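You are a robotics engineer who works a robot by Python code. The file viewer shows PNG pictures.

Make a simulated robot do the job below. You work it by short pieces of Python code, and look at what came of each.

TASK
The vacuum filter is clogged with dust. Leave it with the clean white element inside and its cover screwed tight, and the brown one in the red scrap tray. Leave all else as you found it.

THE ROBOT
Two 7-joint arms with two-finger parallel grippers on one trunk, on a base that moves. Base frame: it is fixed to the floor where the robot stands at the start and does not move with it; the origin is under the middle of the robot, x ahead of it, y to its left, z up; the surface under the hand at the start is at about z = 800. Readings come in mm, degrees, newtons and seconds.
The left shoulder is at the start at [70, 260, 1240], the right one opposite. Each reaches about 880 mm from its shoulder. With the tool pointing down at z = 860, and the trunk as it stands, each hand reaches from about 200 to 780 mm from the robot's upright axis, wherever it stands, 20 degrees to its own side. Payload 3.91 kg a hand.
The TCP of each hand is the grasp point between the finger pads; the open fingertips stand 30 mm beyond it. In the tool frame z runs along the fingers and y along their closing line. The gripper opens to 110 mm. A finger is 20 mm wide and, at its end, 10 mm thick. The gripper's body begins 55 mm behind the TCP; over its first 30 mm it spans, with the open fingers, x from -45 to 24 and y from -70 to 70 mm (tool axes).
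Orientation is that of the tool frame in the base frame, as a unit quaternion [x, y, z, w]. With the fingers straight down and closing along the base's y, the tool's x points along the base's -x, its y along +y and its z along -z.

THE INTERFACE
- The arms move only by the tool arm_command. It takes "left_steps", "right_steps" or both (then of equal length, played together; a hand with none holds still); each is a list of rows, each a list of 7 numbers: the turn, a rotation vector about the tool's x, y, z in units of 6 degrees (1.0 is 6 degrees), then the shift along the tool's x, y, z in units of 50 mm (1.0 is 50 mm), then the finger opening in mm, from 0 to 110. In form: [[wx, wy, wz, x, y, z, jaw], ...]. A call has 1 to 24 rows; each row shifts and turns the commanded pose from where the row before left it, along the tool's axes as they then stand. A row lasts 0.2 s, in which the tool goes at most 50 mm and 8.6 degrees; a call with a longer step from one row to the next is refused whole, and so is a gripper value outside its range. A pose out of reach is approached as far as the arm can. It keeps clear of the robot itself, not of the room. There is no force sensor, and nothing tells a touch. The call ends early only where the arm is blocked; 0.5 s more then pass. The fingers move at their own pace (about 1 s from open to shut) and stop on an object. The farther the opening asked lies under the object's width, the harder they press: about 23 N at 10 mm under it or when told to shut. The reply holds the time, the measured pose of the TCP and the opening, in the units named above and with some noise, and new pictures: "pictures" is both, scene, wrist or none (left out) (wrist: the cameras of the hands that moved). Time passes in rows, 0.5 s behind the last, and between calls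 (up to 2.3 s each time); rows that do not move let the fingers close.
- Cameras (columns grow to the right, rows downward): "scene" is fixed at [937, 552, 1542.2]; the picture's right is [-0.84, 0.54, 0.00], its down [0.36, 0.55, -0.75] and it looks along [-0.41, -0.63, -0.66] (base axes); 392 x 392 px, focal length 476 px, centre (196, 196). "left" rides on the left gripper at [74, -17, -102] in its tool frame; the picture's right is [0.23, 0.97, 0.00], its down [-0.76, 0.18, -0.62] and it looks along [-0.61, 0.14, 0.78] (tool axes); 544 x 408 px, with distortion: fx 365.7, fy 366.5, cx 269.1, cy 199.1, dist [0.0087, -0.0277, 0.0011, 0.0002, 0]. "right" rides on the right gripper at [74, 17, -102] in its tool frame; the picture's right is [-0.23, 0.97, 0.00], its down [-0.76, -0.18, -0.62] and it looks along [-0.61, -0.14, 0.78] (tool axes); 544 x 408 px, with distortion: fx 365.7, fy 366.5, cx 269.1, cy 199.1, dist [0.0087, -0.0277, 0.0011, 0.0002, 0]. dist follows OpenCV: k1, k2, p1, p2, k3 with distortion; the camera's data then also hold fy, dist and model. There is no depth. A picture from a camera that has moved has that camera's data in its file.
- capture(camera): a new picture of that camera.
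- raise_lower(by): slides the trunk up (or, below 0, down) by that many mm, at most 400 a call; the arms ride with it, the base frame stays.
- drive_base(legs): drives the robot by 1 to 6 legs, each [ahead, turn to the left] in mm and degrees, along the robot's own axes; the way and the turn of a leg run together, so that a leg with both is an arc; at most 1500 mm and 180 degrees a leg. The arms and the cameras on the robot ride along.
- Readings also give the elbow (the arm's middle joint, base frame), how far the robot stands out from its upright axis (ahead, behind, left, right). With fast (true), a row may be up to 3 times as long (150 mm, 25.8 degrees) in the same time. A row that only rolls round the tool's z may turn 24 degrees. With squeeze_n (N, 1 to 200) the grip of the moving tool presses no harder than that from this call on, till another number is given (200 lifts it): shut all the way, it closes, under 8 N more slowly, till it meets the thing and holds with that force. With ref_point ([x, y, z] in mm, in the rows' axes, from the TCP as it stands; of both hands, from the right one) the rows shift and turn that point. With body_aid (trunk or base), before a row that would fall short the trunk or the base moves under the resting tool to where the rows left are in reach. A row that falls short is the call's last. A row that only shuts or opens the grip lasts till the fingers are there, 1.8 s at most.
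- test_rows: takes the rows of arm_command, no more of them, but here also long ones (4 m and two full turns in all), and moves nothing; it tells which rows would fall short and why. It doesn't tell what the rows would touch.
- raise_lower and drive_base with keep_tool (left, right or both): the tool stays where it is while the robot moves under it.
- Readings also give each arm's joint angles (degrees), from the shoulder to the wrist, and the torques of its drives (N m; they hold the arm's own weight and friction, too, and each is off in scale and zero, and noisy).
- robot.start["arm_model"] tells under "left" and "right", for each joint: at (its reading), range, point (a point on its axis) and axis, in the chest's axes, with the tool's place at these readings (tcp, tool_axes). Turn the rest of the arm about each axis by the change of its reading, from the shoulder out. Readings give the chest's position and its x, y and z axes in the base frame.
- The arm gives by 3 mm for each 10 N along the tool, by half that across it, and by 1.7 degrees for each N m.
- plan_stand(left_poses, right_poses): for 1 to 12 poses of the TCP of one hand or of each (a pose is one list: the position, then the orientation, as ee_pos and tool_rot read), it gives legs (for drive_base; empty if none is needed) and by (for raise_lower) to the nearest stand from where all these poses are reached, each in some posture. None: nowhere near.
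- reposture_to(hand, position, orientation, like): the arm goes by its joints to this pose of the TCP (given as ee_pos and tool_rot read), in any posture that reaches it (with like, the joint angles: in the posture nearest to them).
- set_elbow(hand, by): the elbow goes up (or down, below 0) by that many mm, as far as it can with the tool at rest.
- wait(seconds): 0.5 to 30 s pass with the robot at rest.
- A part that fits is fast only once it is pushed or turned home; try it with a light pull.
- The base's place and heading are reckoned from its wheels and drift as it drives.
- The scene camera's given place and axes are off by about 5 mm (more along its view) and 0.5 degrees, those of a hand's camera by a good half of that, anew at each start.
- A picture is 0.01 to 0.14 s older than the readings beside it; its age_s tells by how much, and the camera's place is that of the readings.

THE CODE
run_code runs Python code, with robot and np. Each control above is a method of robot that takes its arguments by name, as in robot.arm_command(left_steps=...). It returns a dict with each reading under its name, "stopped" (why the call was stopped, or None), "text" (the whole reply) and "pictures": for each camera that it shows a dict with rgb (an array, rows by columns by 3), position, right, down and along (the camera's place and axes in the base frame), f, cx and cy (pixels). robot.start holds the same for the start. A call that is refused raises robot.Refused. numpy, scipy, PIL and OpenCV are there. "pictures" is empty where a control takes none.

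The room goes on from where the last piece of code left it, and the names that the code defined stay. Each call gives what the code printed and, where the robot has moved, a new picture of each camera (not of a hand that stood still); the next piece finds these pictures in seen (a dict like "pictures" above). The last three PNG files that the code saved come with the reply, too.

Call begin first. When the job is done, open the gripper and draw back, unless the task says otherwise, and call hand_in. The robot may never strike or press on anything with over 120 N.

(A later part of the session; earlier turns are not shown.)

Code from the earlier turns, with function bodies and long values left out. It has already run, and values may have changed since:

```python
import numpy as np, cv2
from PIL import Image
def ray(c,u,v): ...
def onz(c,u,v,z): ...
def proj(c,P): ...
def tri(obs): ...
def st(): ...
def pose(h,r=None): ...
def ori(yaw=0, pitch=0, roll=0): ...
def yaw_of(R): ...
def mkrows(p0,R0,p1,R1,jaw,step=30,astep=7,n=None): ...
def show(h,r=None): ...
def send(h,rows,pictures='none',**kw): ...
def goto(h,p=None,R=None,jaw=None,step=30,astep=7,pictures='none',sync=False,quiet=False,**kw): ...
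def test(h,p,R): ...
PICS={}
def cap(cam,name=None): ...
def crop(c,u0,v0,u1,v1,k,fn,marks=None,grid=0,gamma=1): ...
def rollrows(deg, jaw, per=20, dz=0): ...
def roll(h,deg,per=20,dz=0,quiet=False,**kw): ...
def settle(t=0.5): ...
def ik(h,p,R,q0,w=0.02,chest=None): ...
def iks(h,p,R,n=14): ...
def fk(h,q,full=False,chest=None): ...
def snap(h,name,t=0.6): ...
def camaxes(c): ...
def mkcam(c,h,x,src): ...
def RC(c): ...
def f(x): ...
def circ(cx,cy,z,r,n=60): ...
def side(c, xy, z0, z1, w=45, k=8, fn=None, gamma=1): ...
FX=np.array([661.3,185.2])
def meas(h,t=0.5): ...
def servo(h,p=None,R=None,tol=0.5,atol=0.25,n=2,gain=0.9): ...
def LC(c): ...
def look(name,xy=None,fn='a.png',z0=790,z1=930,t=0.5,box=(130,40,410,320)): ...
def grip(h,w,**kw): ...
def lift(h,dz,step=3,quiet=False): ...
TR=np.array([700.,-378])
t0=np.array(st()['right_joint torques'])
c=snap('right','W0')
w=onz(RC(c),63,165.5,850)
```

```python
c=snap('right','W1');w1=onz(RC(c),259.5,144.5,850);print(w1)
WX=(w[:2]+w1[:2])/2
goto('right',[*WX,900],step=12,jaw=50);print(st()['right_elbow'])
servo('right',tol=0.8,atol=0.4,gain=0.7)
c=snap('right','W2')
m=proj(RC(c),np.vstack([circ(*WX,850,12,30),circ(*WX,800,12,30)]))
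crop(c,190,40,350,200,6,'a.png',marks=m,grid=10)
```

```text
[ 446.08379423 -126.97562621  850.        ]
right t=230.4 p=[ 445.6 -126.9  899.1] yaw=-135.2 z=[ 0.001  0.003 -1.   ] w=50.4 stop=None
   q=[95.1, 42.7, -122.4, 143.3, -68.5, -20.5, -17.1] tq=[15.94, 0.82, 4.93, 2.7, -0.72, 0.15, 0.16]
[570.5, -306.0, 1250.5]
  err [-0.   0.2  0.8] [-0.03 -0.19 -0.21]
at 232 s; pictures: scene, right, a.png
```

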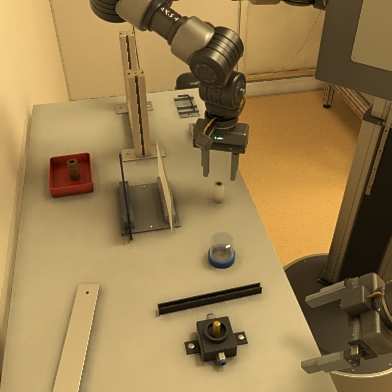

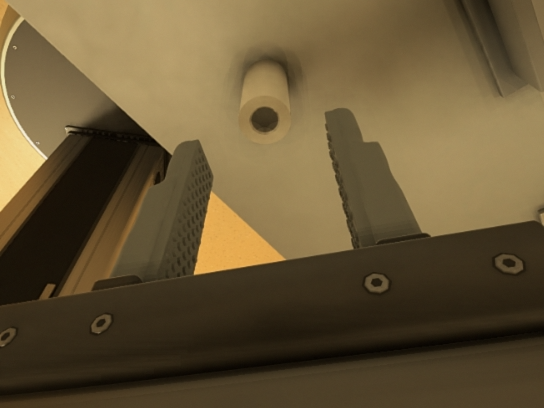

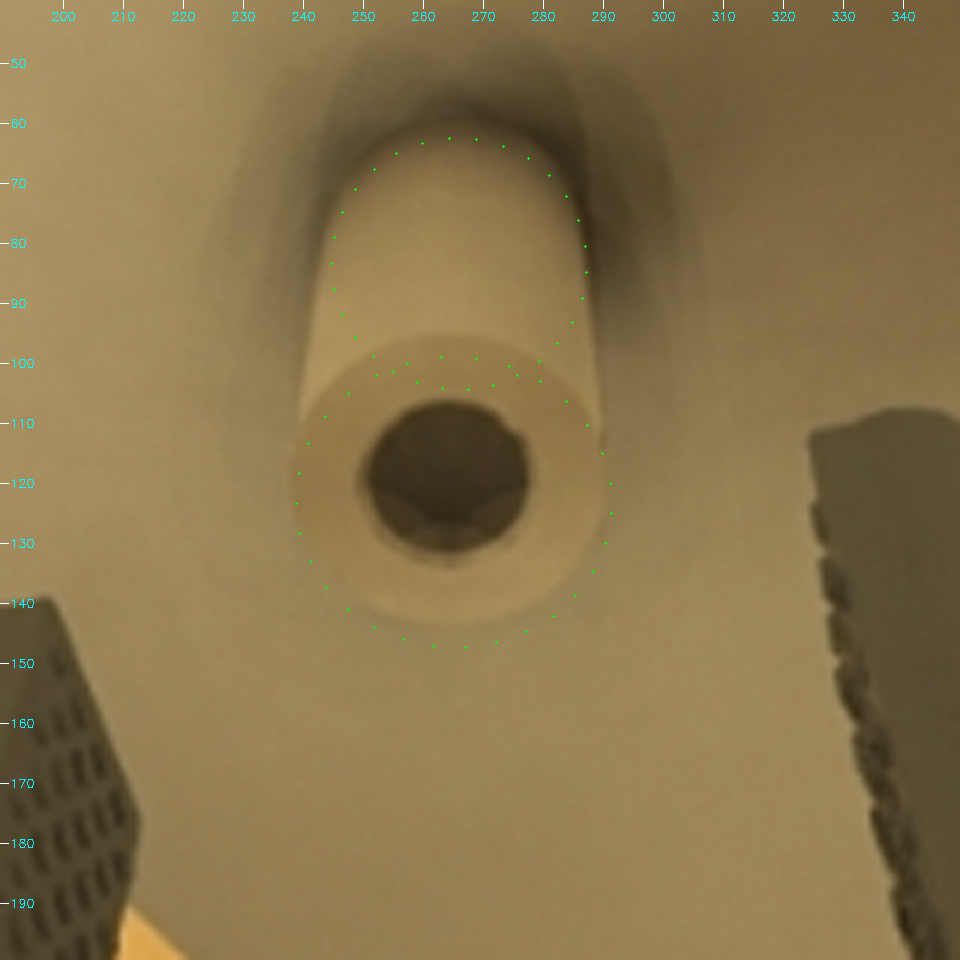

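```python
w2=onz(RC(c),264.3,119.3,850);print(w2)
WX=0.7*w2[:2]+0.3*WX
goto('right',[*WX,853.5],step=7,jaw=44)
servo('right',tol=0.8,atol=0.4,gain=0.7)
c=snap('right','W3');show('right')
Image.fromarray(np.hstack([crop(c,200,80,330,230,5,None,grid=10),crop(PICS['G2r'],200,80,330,230,5,None,grid=10)])).save('a.png')
```

```text
[ 447.63698051 -125.19216876  850.        ]
right t=233.3 p=[ 447.4 -125.5  852.1] yaw=-135.2 z=[ 0.001  0.003 -1.   ] w=44.3 stop=None
   q=[87.3, 42.7, -122.8, 136.9, -66.1, -26.0, -23.4] tq=[16.34, 1.91, 4.93, 3.09, -0.6, 0.12, 0.15]
  err [ 0.  -0.1 -0.1] [-0.06 -0.15 -0.21]
right t=234.4 p=[ 447.4 -125.5  852.5] yaw=-135.2 z=[ 0.001  0.003 -1.   ] w=44.3 stop=None
   q=[87.4, 42.7, -122.8, 137.0, -66.1, -26.1, -23.4] tq=[16.02, 1.52, 5.11, 3.03, -0.59, 0.17, 0.16]
at 234 s; pictures: scene, right, a.png
```

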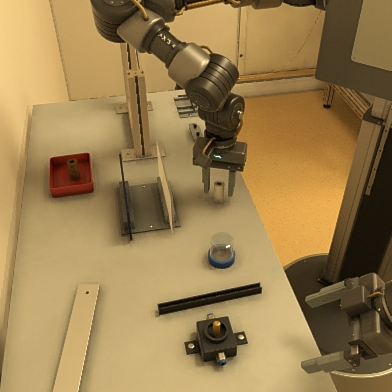

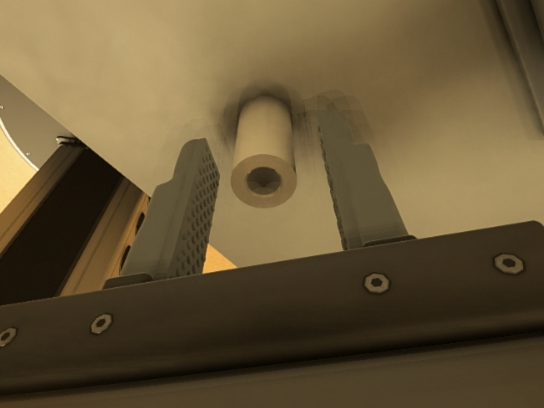

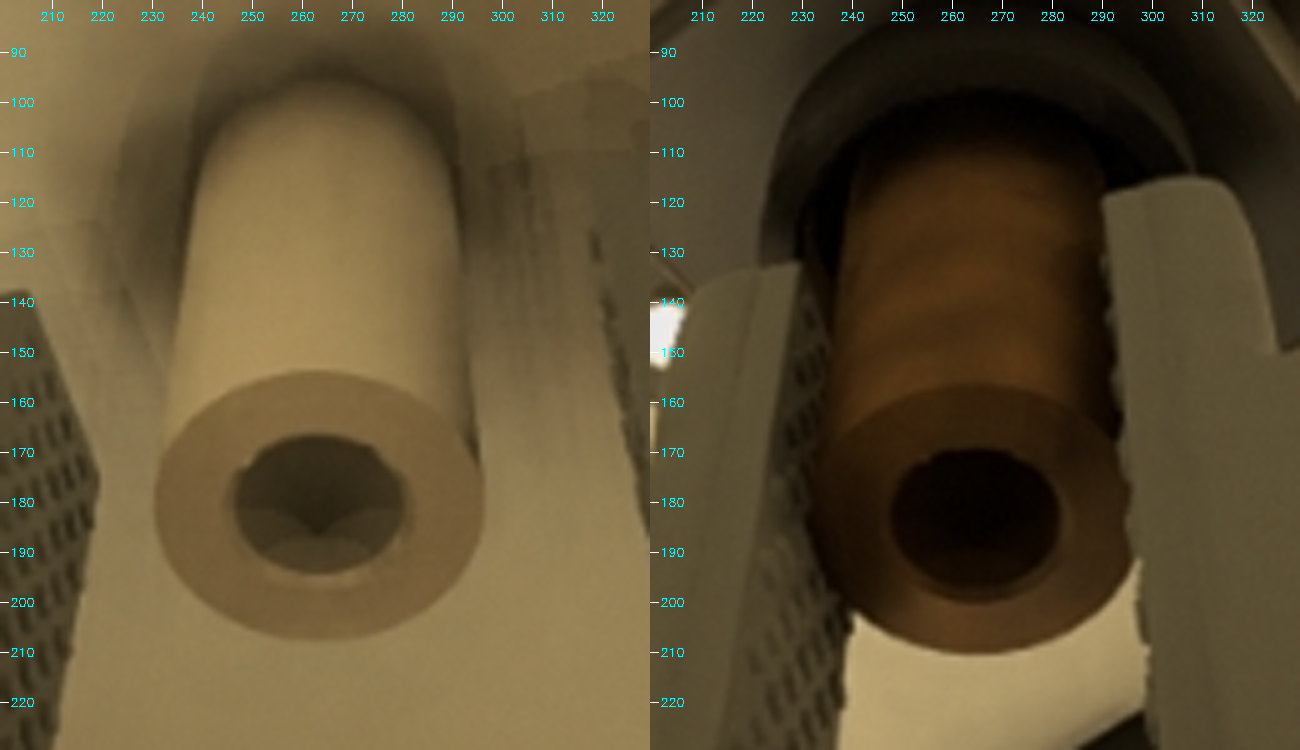

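```python
grip('right',0,squeeze_n=15)
goto('right',[*WX,895],step=8)
c=snap('right','W4')
goto('right',[490,-85,950],step=15)
goto('right',[*FX,950],step=25)
goto('right',[*FX,922],step=7)
servo('right',tol=0.6,atol=0.4,gain=0.7)
look('W5');show('right')
```

```text
right t=235.7 p=[ 447.8 -125.6  852.3] yaw=-135.2 z=[ 0.001  0.003 -1.   ] w=23.4 stop=None
   q=[87.3, 42.8, -122.7, 136.9, -66.1, -26.0, -23.6] tq=[16.41, 1.04, 5.26, 2.82, -0.67, 0.18, 0.19]
right t=237.3 p=[ 446.5 -126.6  895. ] yaw=-135.2 z=[ 0.001  0.003 -1.   ] w=23.4 stop=None
   q=[93.8, 42.9, -122.6, 141.8, -68.0, -21.4, -18.8] tq=[16.26, 0.03, 5.23, 2.5, -0.73, 0.23, 0.18]
right t=239.4 p=[489.3 -83.3 950.4] yaw=-135.2 z=[ 0.001  0.003 -1.   ] w=23.4 stop=None
   q=[102.8, 39.8, -117.0, 136.3, -69.8, -6.5, -19.6] tq=[16.95, -0.66, 6.1, 0.75, -0.67, 0.09, 0.22]
right t=242.6 p=[659.3 184.8 952.8] yaw=-135.2 z=[ 0.001  0.003 -1.   ] w=23.4 stop=None
   q=[97.5, -2.5, -120.7, 55.0, -67.8, 23.5, -52.6] tq=[24.97, 1.15, 4.9, -2.55, -0.52, 0.23, 0.11]
right t=243.9 p=[662.  186.1 920.3] yaw=-135.2 z=[ 0.001  0.003 -1.   ] w=23.4 stop=None
   q=[94.2, -3.6, -122.2, 51.9, -65.8, 22.8, -53.4] tq=[25.62, 1.27, 4.76, -2.63, -0.5, 0.1, 0.18]
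  err [ 0.5 -1.6  1.9] [-0.11 -0.16 -0.2 ]
  err [ 0.   0.4 -1.2] [-0.12 -0.18 -0.17]
  err [-0.6  0.7 -1.7] [-0.05  0.42  0.33]
right t=247.0 p=[662.4 184.8 924.2] yaw=-134.7 z=[-0.007 -0.005 -1.   ] w=23.4 stop=None
   q=[94.4, -3.8, -122.6, 51.6, -66.2, 23.6, -54.1] tq=[25.89, 1.58, 4.78, -2.6, -0.61, 0.2, 0.16]
at 247 s; pictures: scene, right, a.png
```

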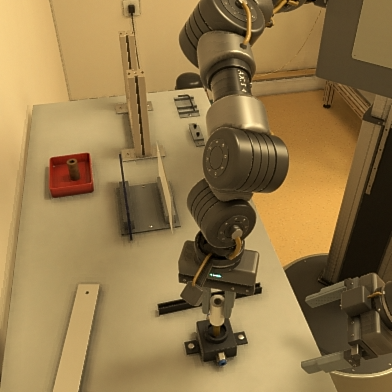

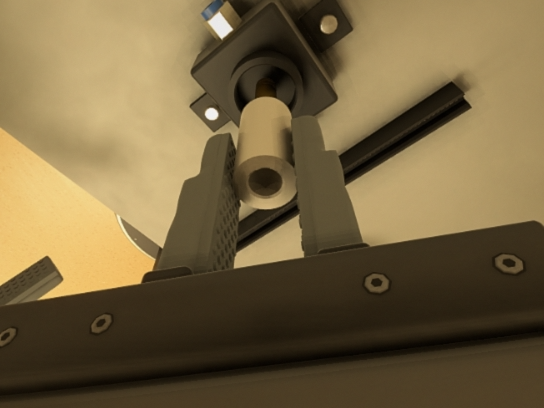

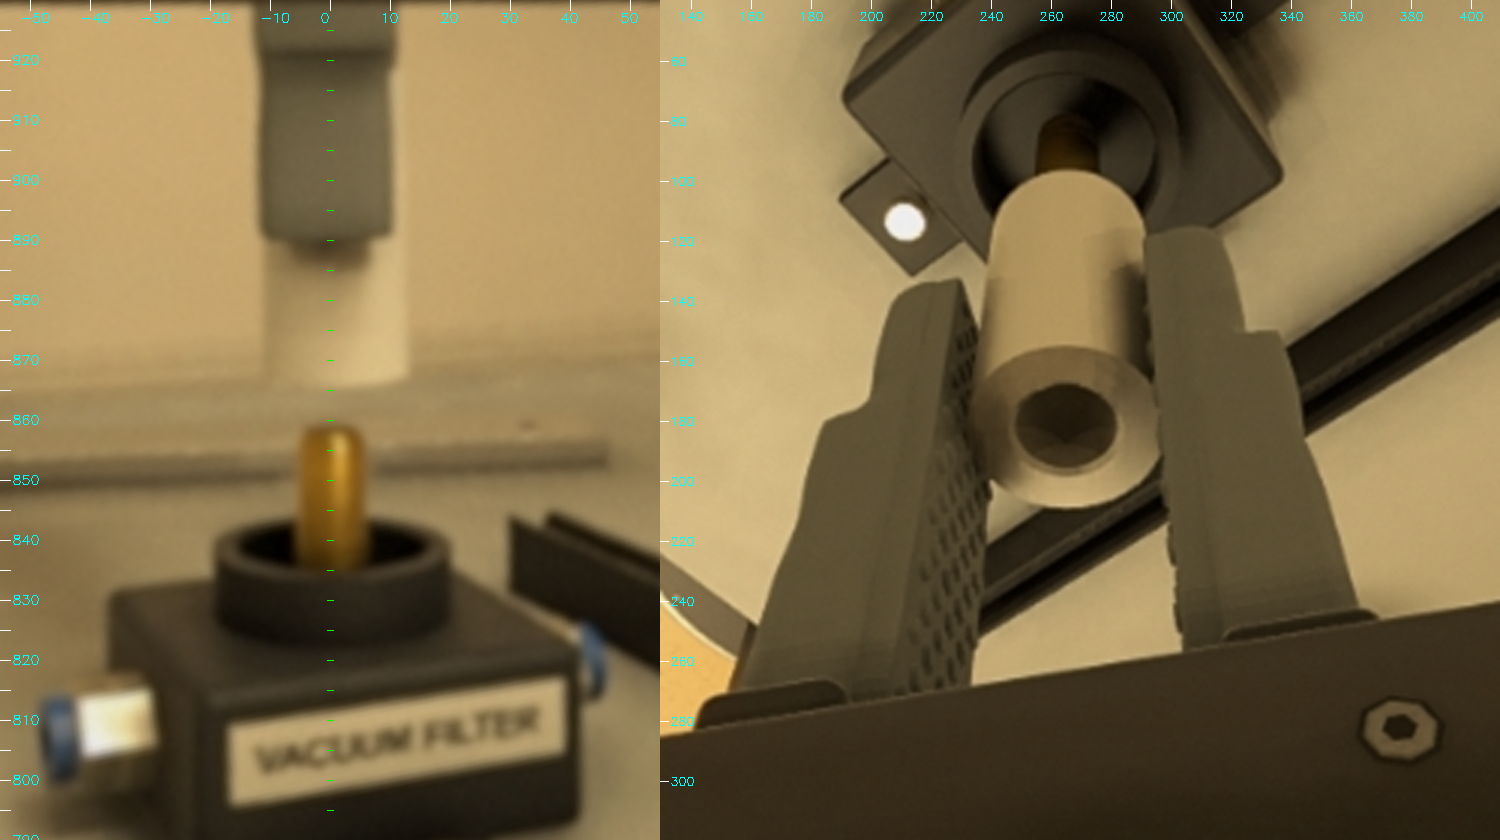

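```python
for z in (917,914,911,907,902):
    r=goto('right',[*FX,z],step=1.5)
    if r['right_joint torques'][0]<22.5: break
look('W6');
```

```text
right t=248.0 p=[661.4 184.1 918. ] yaw=-134.7 z=[-0.007 -0.005 -1.   ] w=23.4 stop=None
   q=[93.9, -3.8, -122.7, 51.3, -65.8, 23.3, -54.2] tq=[25.71, 1.25, 4.95, -2.54, -0.57, 0.1, 0.13]
right t=248.6 p=[660.7 184.9 914.4] yaw=-134.7 z=[-0.007 -0.005 -1.   ] w=23.4 stop=None
   q=[93.5, -3.8, -122.8, 51.2, -65.6, 23.1, -54.2] tq=[25.4, 1.29, 4.51, -2.73, -0.56, 0.2, 0.17]
right t=249.3 p=[662.  185.  913.2] yaw=-134.7 z=[-0.007 -0.005 -1.   ] w=23.4 stop=None
   q=[93.3, -4.2, -123.1, 50.5, -65.5, 23.4, -54.5] tq=[25.66, 2.02, 4.86, -2.29, -0.58, 0.11, 0.2]
right t=250.1 p=[661.6 184.3 909.3] yaw=-134.7 z=[-0.003  0.001 -1.   ] w=23.4 stop=None
   q=[92.9, -3.7, -122.8, 51.1, -65.0, 22.6, -54.2] tq=[24.51, 2.7, 3.85, -1.79, -1.38, 0.19, 0.16]
right t=251.2 p=[662.5 184.2 902.2] yaw=-134.7 z=[-0.003  0.001 -1.   ] w=23.4 stop=None
   q=[92.4, -3.8, -123.0, 50.7, -64.6, 22.4, -54.3] tq=[24.01, 3.08, 3.55, -1.83, -1.57, 0.09, 0.2]
at 252 s; pictures: scene, right, a.png
```

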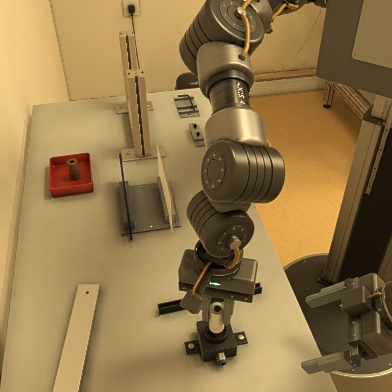

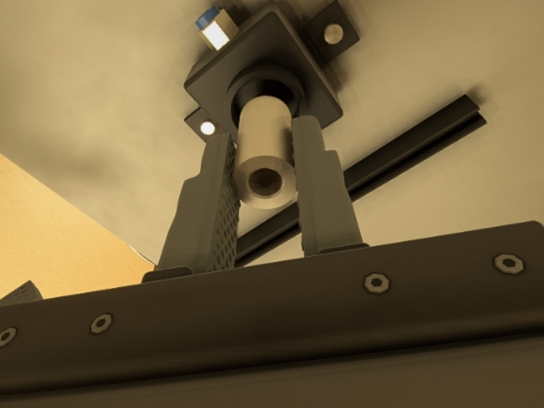

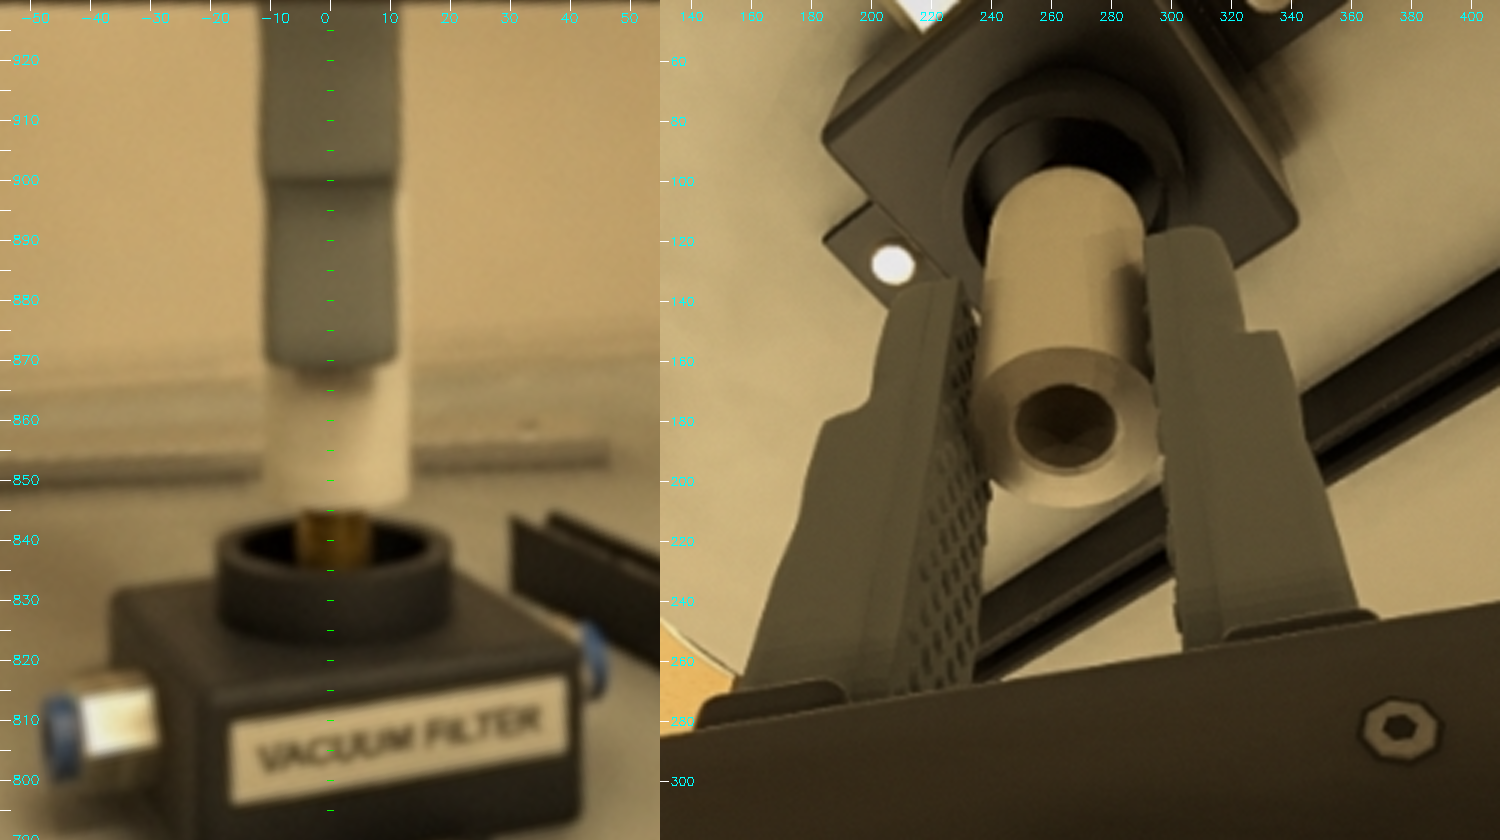

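```python
xy=FX+np.array([0.6,0.6])
for z in (896,890,886,884,882.5,881,879.5):
    r=goto('right',[*xy,z],step=1.5)
    if r['right_joint torques'][0]<21.5: break
look('W7');show('right')
```

```text
right t=253.1 p=[661.9 184.8 895.3] yaw=-134.7 z=[-0.004 -0.006 -1.   ] w=23.4 stop=None
   q=[91.5, -4.7, -123.9, 48.8, -64.4, 23.1, -54.9] tq=[25.57, 1.18, 4.32, -2.67, -0.68, 0.14, 0.12]
right t=254.3 p=[662.8 185.  890. ] yaw=-134.7 z=[-0.004 -0.006 -1.   ] w=23.4 stop=None
   q=[90.9, -4.8, -124.1, 48.6, -64.0, 22.8, -54.9] tq=[26.15, 1.67, 4.55, -2.17, -0.67, 0.09, 0.16]
right t=255.2 p=[663.5 184.2 886.4] yaw=-134.7 z=[-0.004 -0.006 -1.   ] w=23.4 stop=None
   q=[90.5, -5.0, -124.4, 47.8, -63.7, 23.0, -55.2] tq=[25.41, 1.23, 3.9, -2.75, -0.65, -0.04, 0.16]
right t=255.8 p=[662.7 184.6 886.6] yaw=-134.7 z=[-0.004 -0.006 -1.   ] w=23.4 stop=None
   q=[90.3, -5.1, -124.5, 47.6, -63.6, 23.0, -55.2] tq=[25.44, 1.36, 3.95, -2.68, -0.56, 0.0, 0.18]
right t=256.3 p=[662.1 185.7 884.5] yaw=-134.7 z=[-0.006 -0.007 -1.   ] w=23.4 stop=None
   q=[90.0, -5.5, -124.9, 46.7, -63.5, 23.4, -55.5] tq=[25.99, 2.67, 3.7, -2.71, -0.48, -0.31, 0.15]
right t=256.7 p=[662.1 185.5 884.5] yaw=-134.7 z=[-0.005 -0.004 -1.   ] w=23.4 stop=None
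   q=[90.0, -5.4, -124.9, 46.7, -63.4, 23.4, -55.6] tq=[23.72, 2.04, 2.97, -3.1, -0.49, -0.37, 0.15]
right t=257.1 p=[662.1 185.6 884.5] yaw=-134.7 z=[-0.004 -0.006 -1.   ] w=23.4 stop=None
   q=[90.0, -5.5, -124.9, 46.6, -63.4, 23.4, -55.6] tq=[22.46, 1.46, 3.42, -2.26, -0.49, -0.32, 0.21]
right t=257.6 p=[662.  185.6 884.5] yaw=-134.7 z=[-0.004 -0.006 -1.   ] w=23.4 stop=None
   q=[90.0, -5.5, -124.9, 46.6, -63.5, 23.3, -55.5] tq=[22.55, 1.52, 3.26, -2.13, -0.56, -0.06, 0.15]
at 258 s; pictures: scene, right, a.png
```

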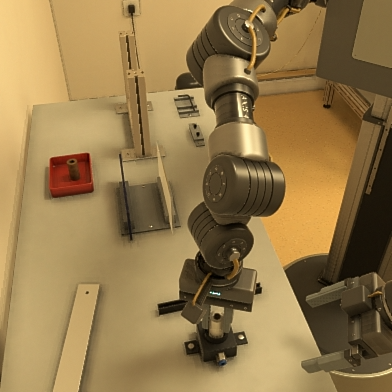

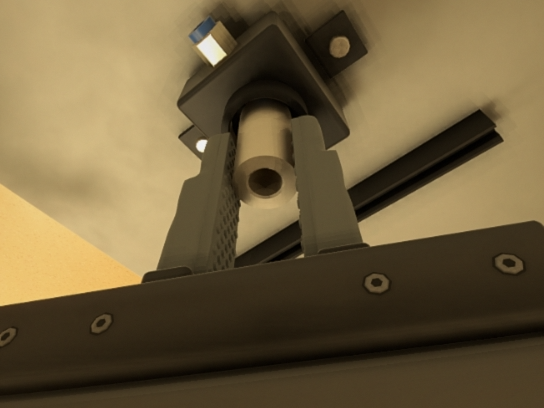

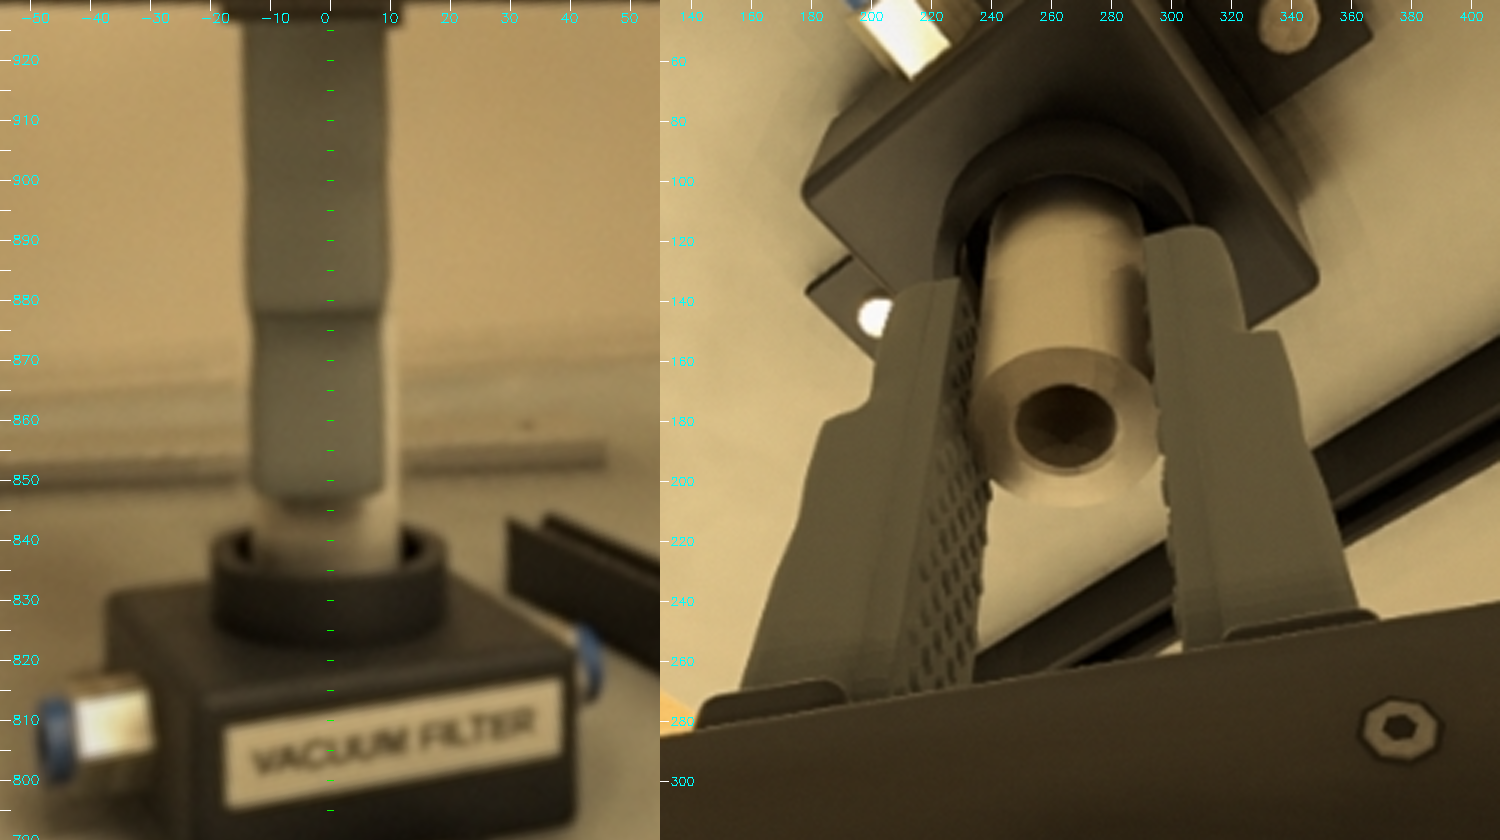

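```python
goto('right',[*xy,882],step=1.5)
grip('right',44)
goto('right',[*xy,935],step=7)
look('W8')
Image.fromarray(np.hstack([side(LC(PICS[n]),FX,800,895,w=45,k=8,gamma=1.3) for n in('G0l','W8l')])).save('b.png')
```

```text
right t=258.3 p=[662.1 185.6 884.5] yaw=-134.7 z=[-0.004 -0.006 -1.   ] w=23.4 stop=None
   q=[90.0, -5.5, -124.8, 46.9, -63.5, 23.2, -55.4] tq=[24.89, 1.43, 3.77, -2.72, -0.64, -0.07, 0.16]
right t=259.1 p=[663.2 185.5 883.1] yaw=-134.7 z=[-0.004 -0.006 -1.   ] w=44.1 stop=None
   q=[89.9, -5.5, -124.9, 46.7, -63.5, 23.2, -55.4] tq=[26.01, 1.41, 4.37, -2.1, -0.61, 0.14, 0.16]
right t=261.2 p=[662.6 185.3 936.7] yaw=-134.7 z=[-0.004 -0.006 -1.   ] w=44.1 stop=None
   q=[95.8, -3.5, -121.8, 52.2, -67.4, 24.1, -54.3] tq=[25.66, 1.37, 4.66, -2.55, -0.73, 0.22, 0.14]
at 262 s; pictures: scene, right, a.png, b.png
```

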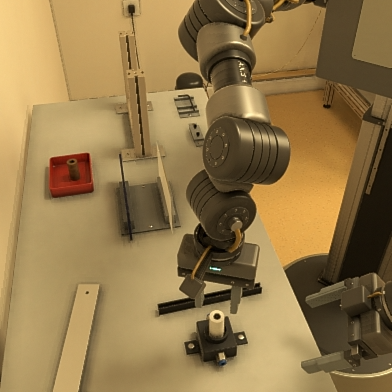

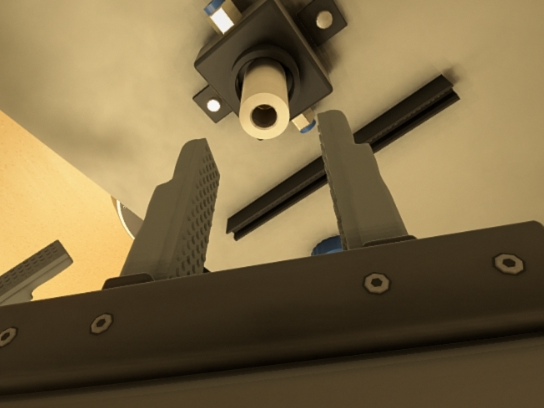

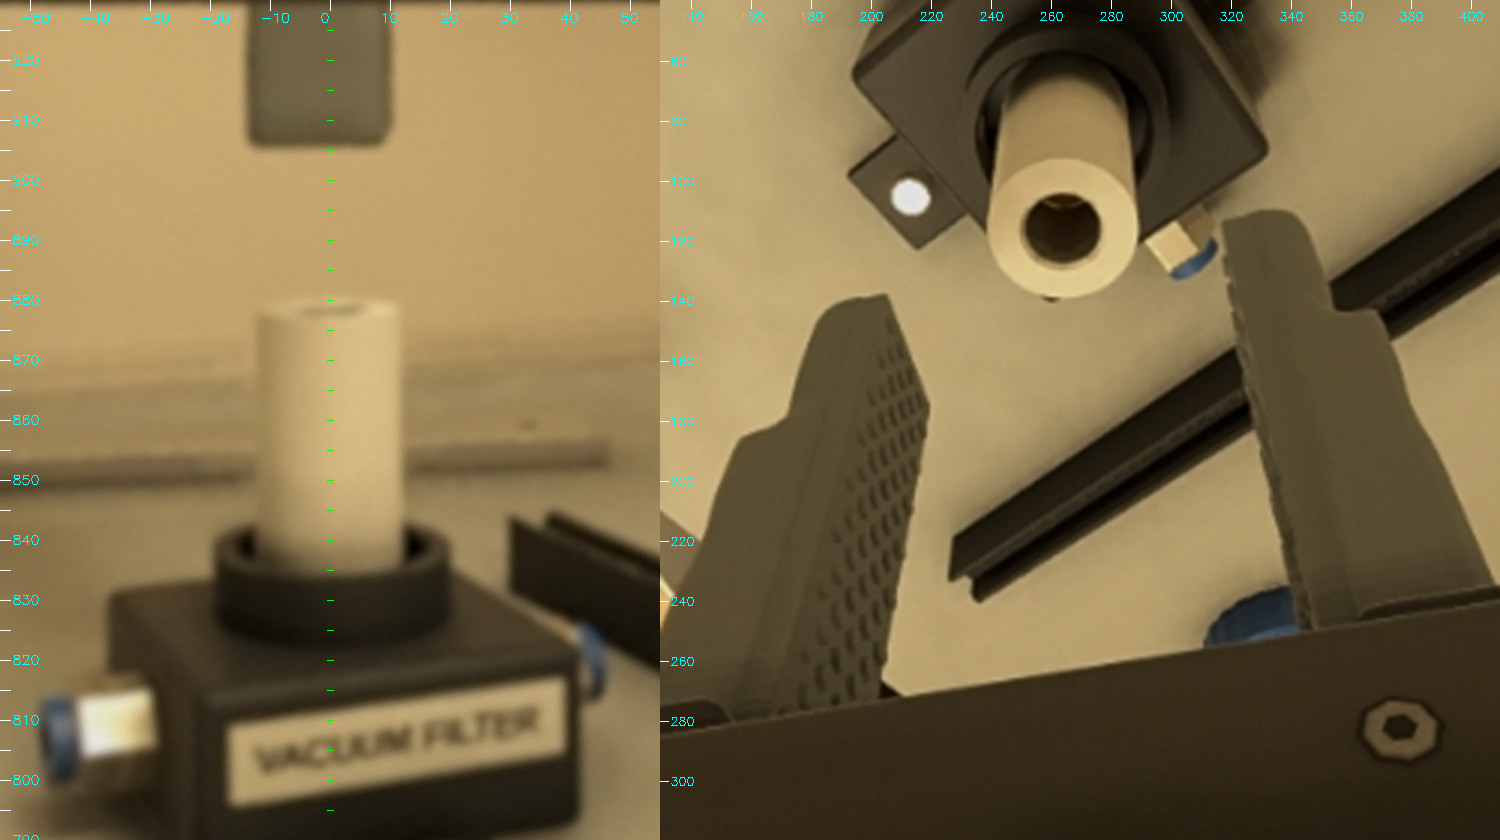

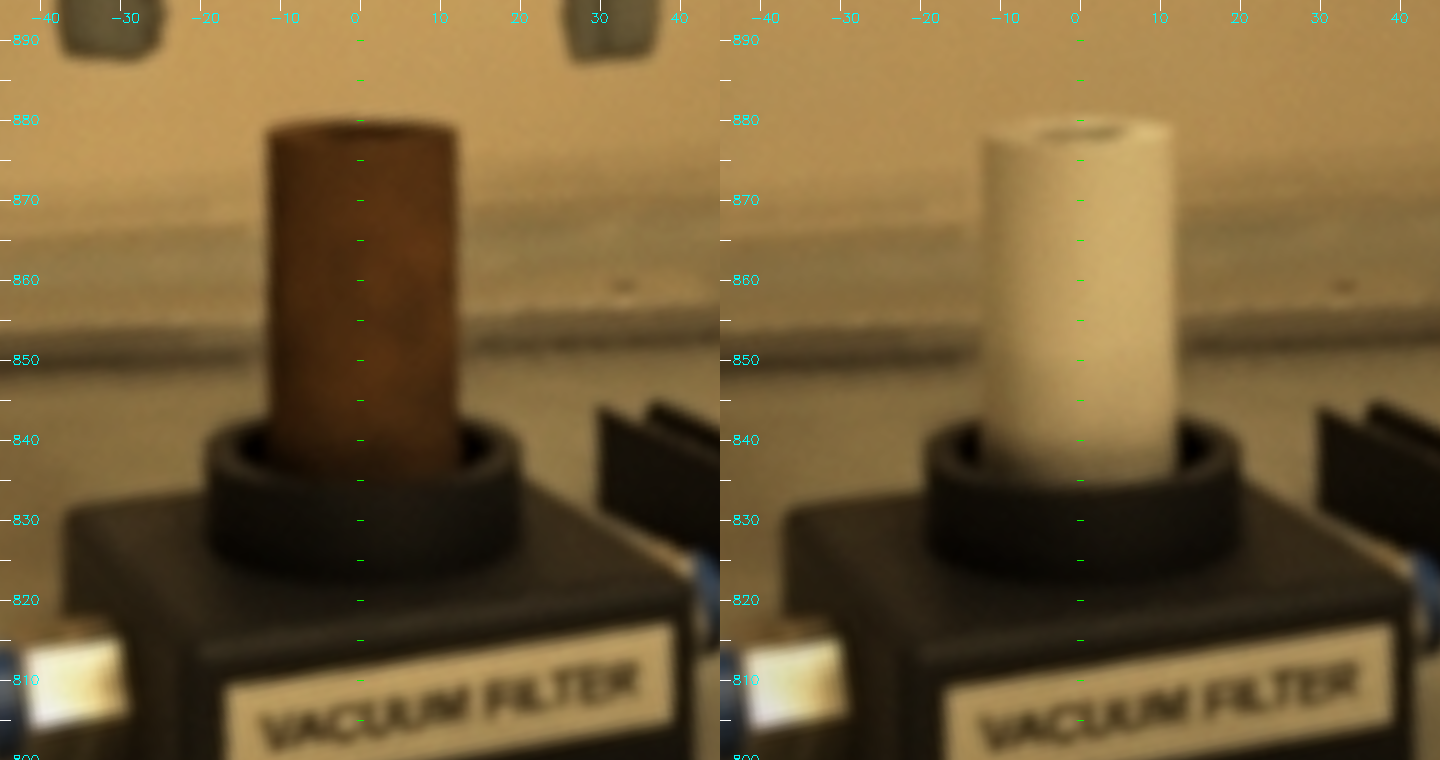

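```python
goto('right',[661,183,945],ori(-110),jaw=76,step=15,quiet=True)
goto('right',[544.2,29,945],step=25)
goto('right',[544.2,29,895],step=12)
servo('right',tol=0.8,atol=0.4,gain=0.7)
goto('right',[544.2,29,836.3],step=8)
servo('right',tol=0.8,atol=0.4,gain=0.7)
c=snap('right','K0');show('right')
Image.fromarray(np.hstack([crop(c,160,60,370,280,4,None,grid=10),crop(PICS['F1'],160,60,370,280,4,None,grid=10)])).save('a.png')
```

```text
right t=265.0 p=[544.3  26.5 947.9] yaw=-110.0 z=[ 0.002 -0.006 -1.   ] w=76.6 stop=None
   q=[103.2, 23.4, -118.0, 113.4, -64.8, 2.4, -50.4] tq=[20.41, 0.44, 7.24, -0.68, -0.72, 0.26, 0.13]
right t=266.4 p=[544.7  28.6 895. ] yaw=-110.0 z=[-0.001 -0.008 -1.   ] w=76.6 stop=None
   q=[96.8, 22.4, -120.1, 109.5, -62.4, -2.6, -53.3] tq=[21.24, 1.35, 6.93, 0.52, -0.53, 0.13, 0.11]
  err [-0.6  1.4 -1.4] [0.14 0.4  0.1 ]
  err [-0.3  1.5 -1.4] [ 0.18 -0.08  0.12]
  err [ 0.2 -0.5  0.7] [ 0.2  -0.06  0.12]
right t=271.0 p=[544.3  29.4 837. ] yaw=-109.8 z=[-0.005  0.004 -1.   ] w=76.6 stop=None
   q=[89.4, 21.3, -121.9, 103.7, -58.5, -7.6, -57.7] tq=[20.78, 1.93, 6.41, 0.63, -0.54, 0.12, 0.11]
  err [ 0.4 -0.4 -0.6] [-0.33 -0.16  0.2 ]
right t=272.1 p=[544.3  29.3 837. ] yaw=-109.8 z=[-0.005  0.004 -1.   ] w=76.6 stop=None
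   q=[89.4, 21.4, -121.9, 103.7, -58.5, -7.6, -57.7] tq=[21.35, 1.13, 6.6, 0.9, -0.65, 0.17, 0.15]
at 272 s; pictures: scene, right, a.png
```

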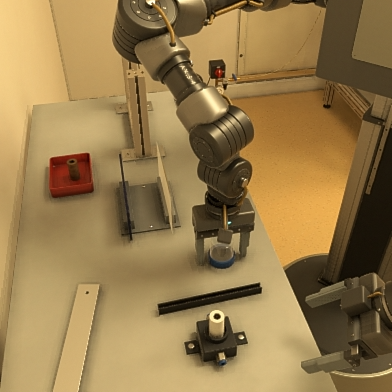

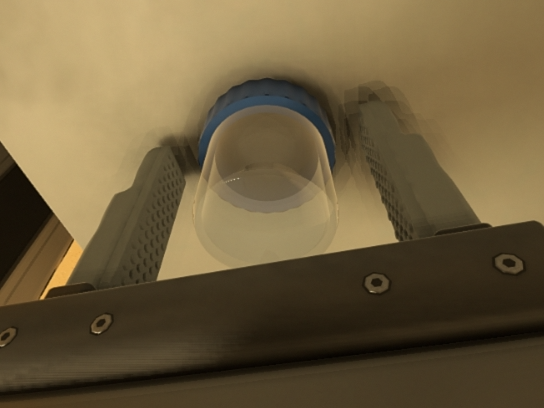

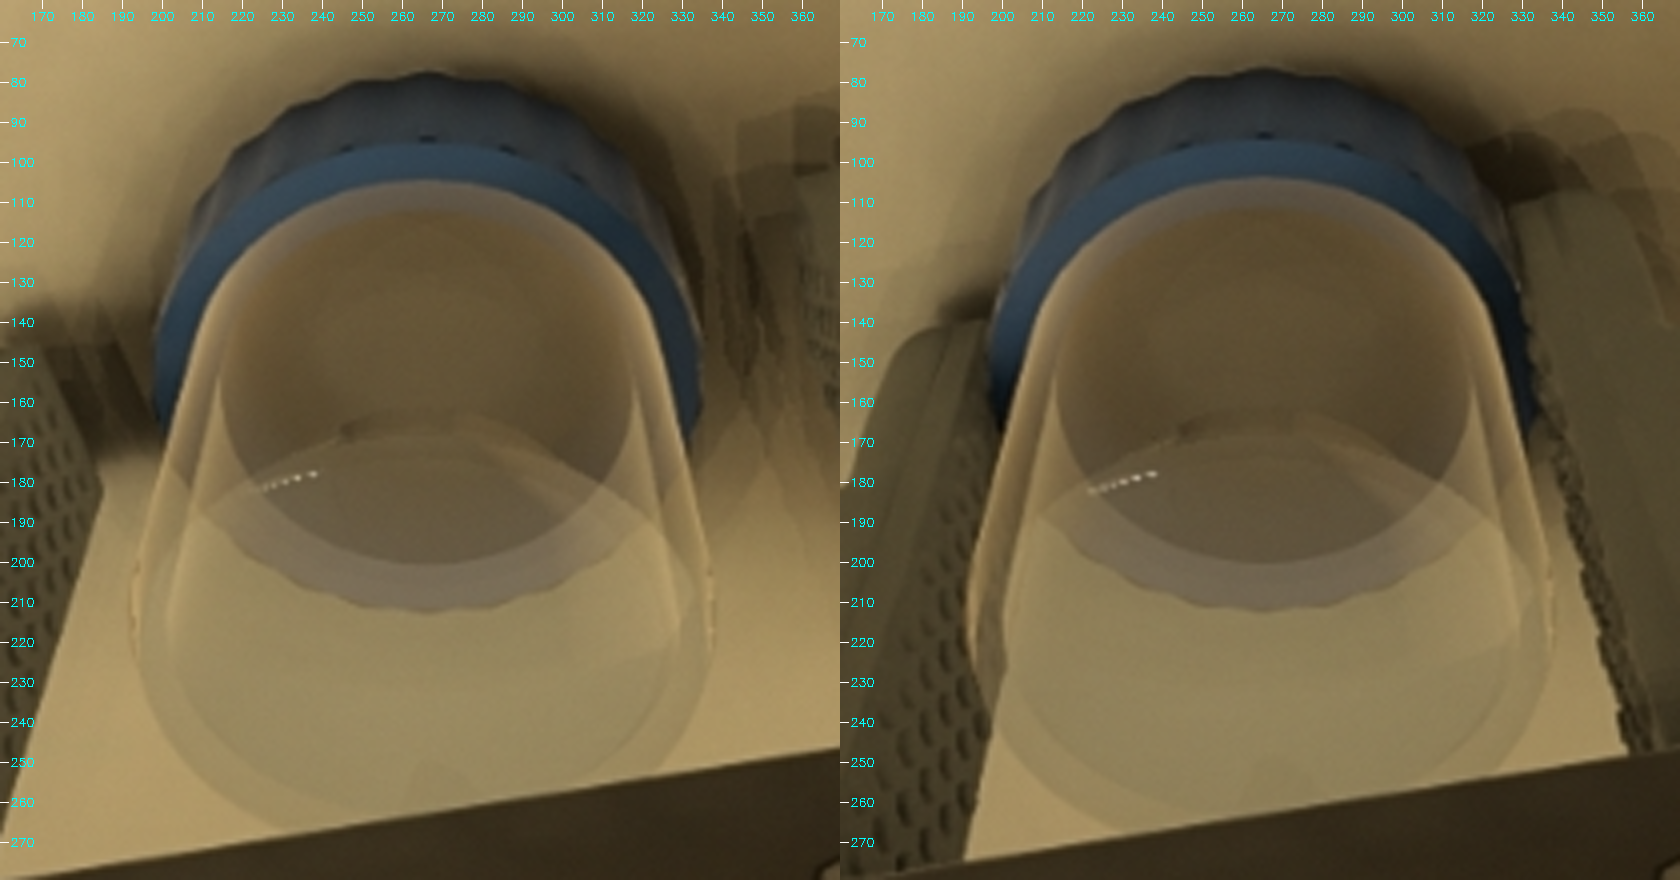

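```python
grip('right',0,squeeze_n=200)
goto('right',[544.2,29,945],step=12)
goto('right',[*FX,945],ori(-135),step=25)
servo('right',tol=0.8,atol=0.4,gain=0.7)
look('K1',fn='b.png')
goto('right',[*FX,883],step=6)
servo('right',tol=0.8,atol=0.35,gain=0.7)
look('K2');show('right')
```

```text
right t=273.3 p=[544.6  29.4 836.8] yaw=-109.8 z=[-0.005  0.004 -1.   ] w=52.3 stop=None
   q=[89.4, 21.3, -121.9, 103.6, -58.4, -7.5, -57.8] tq=[21.24, 1.07, 6.53, 0.83, -0.58, 0.12, 0.12]
right t=275.7 p=[544.6  30.7 945.5] yaw=-109.8 z=[-0.005  0.004 -1.   ] w=52.3 stop=None
   q=[101.3, 24.0, -115.9, 112.8, -66.3, 1.7, -51.2] tq=[21.88, 0.25, 7.65, -0.42, -0.73, 0.22, 0.11]
right t=278.0 p=[661.9 186.2 946.2] yaw=-134.8 z=[ 0.  0. -1.] w=52.3 stop=None
   q=[96.0, -3.1, -119.1, 52.2, -69.6, 22.4, -55.2] tq=[25.76, 1.73, 5.36, -2.17, -0.52, 0.09, 0.19]
  err [ 0.1 -0.8 -1.3] [-0.01  0.    0.2 ]
  err [-0.7 -0.3  0.2] [-0.07  0.02 -0.24]
right t=282.6 p=[660.4 184.7 882.3] yaw=-135.2 z=[-0.002 -0.001 -1.   ] w=52.3 stop=None
   q=[89.3, -4.7, -121.9, 46.9, -65.2, 20.6, -56.2] tq=[25.66, 0.67, 4.48, -2.36, -0.55, 0.24, 0.14]
  err [0.7 1.2 0.1] [-0.02  0.1  -0.21]
  err [0.6 1.1 0.1] [ 0.01  0.04 -0.22]
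  err [-1.  -0.5  0.6] [0.01 0.11 0.28]
right t=285.4 p=[662.9 186.9 882.4] yaw=-134.7 z=[-0.001 -0.003 -1.   ] w=52.3 stop=None
   q=[89.2, -5.1, -122.2, 46.4, -65.1, 20.9, -56.7] tq=[25.83, 1.16, 4.52, -2.32, -0.63, 0.15, 0.16]
at 285 s; pictures: scene, right, b.png, a.png
```

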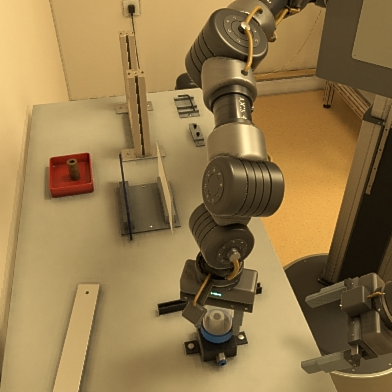

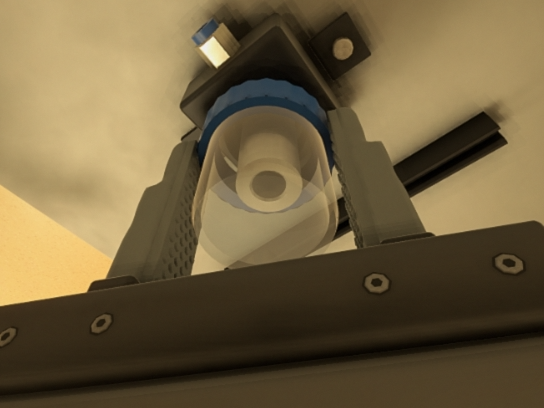

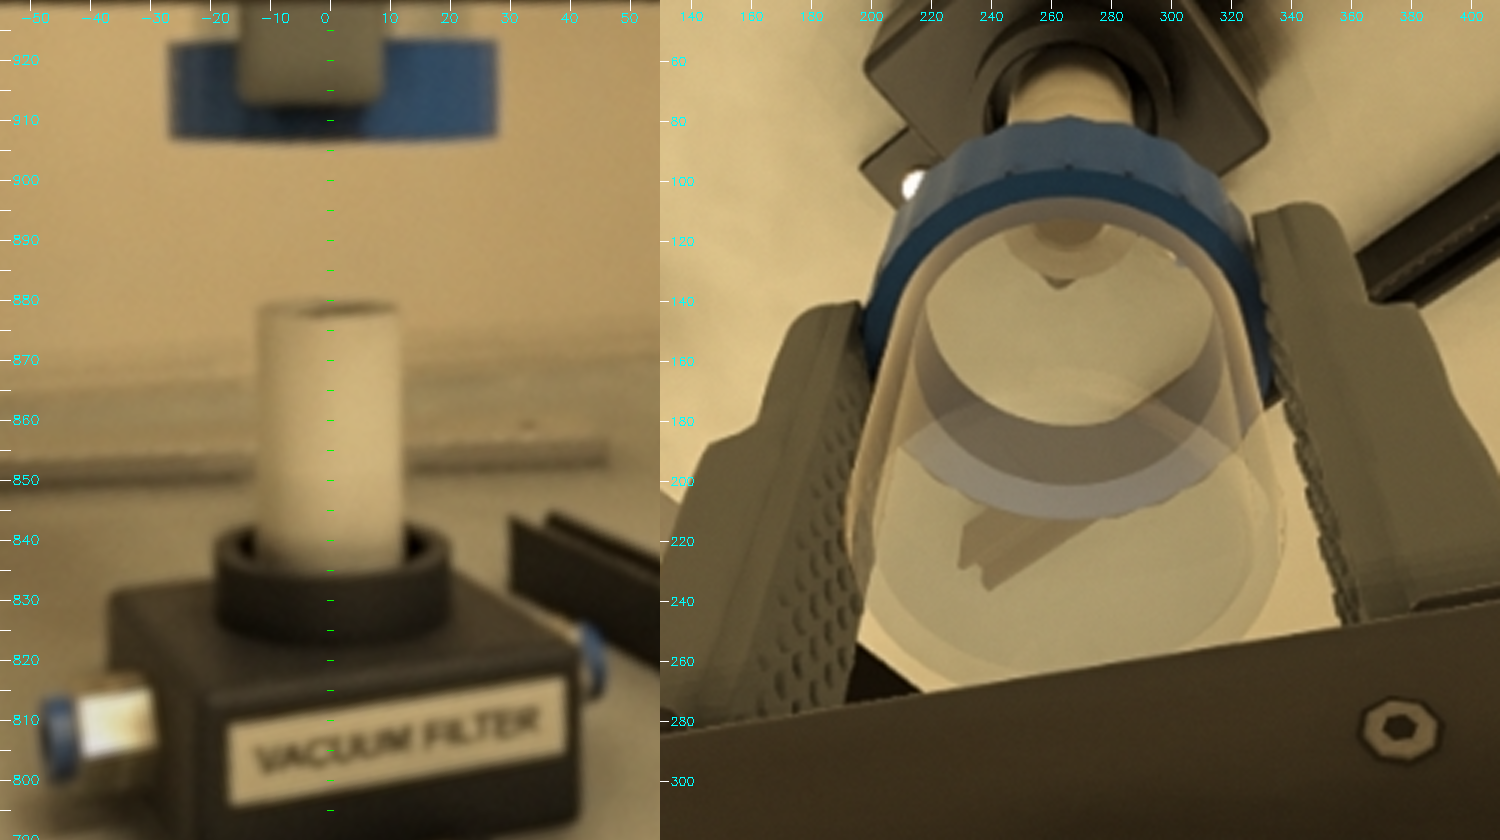

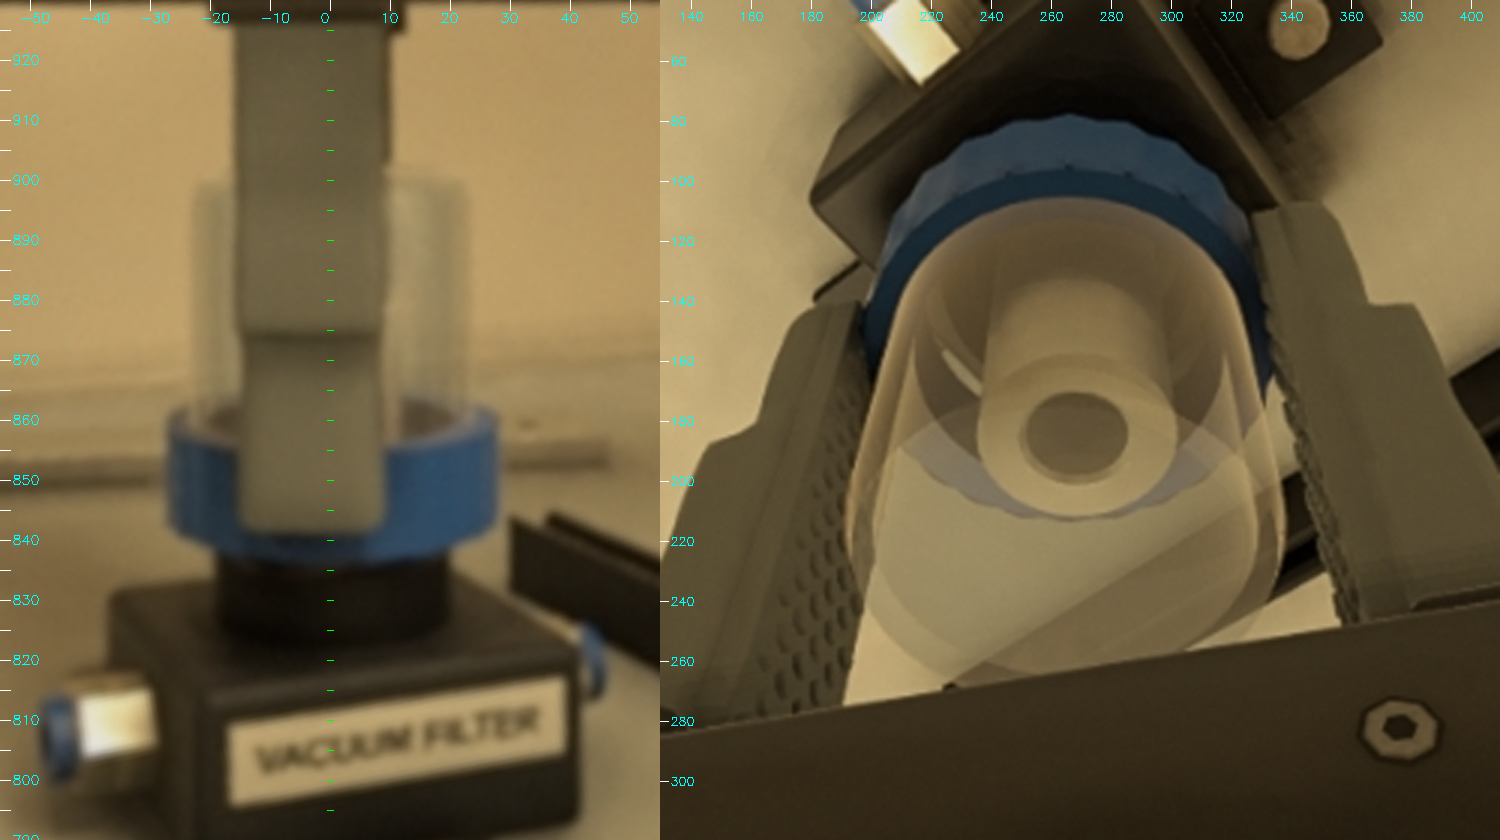

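```python
xy=FX+1.3*np.array([.707,-.707])
goto('right',[*xy,880],step=1.5)
look('K3',fn='b.png')
for z in (877,875,873.5,872,870.5,869):
    r=goto('right',[*xy,z],step=1.5)
    if r['right_joint torques'][0]<23: break
look('K4');show('right')
```

```text
right t=286.3 p=[662.4 185.1 879.2] yaw=-134.7 z=[-0.001 -0.003 -1.   ] w=52.3 stop=None
   q=[88.8, -5.4, -122.7, 45.2, -64.8, 21.4, -57.2] tq=[25.62, 0.37, 4.24, -2.39, -0.58, 0.18, 0.15]
right t=287.4 p=[664.9 186.7 876. ] yaw=-134.7 z=[ 0.  0. -1.] w=52.3 stop=None
   q=[88.6, -5.4, -122.8, 45.0, -64.6, 21.4, -57.3] tq=[24.23, 1.4, 4.4, -1.73, -0.49, 0.14, 0.24]
right t=287.9 p=[664.8 186.8 876. ] yaw=-134.7 z=[ 0.  0. -1.] w=52.3 stop=None
   q=[88.5, -5.6, -122.9, 44.8, -64.6, 21.5, -57.4] tq=[21.54, -0.52, 3.8, -1.41, -0.31, 0.43, 0.14]
right t=288.4 p=[664.7 186.8 875.9] yaw=-134.7 z=[-0.001 -0.003 -1.   ] w=52.3 stop=None
   q=[88.5, -5.6, -122.9, 44.8, -64.6, 21.6, -57.4] tq=[22.02, -0.36, 4.07, -1.08, -0.36, 0.38, 0.19]
at 288 s; pictures: scene, right, b.png, a.png
```

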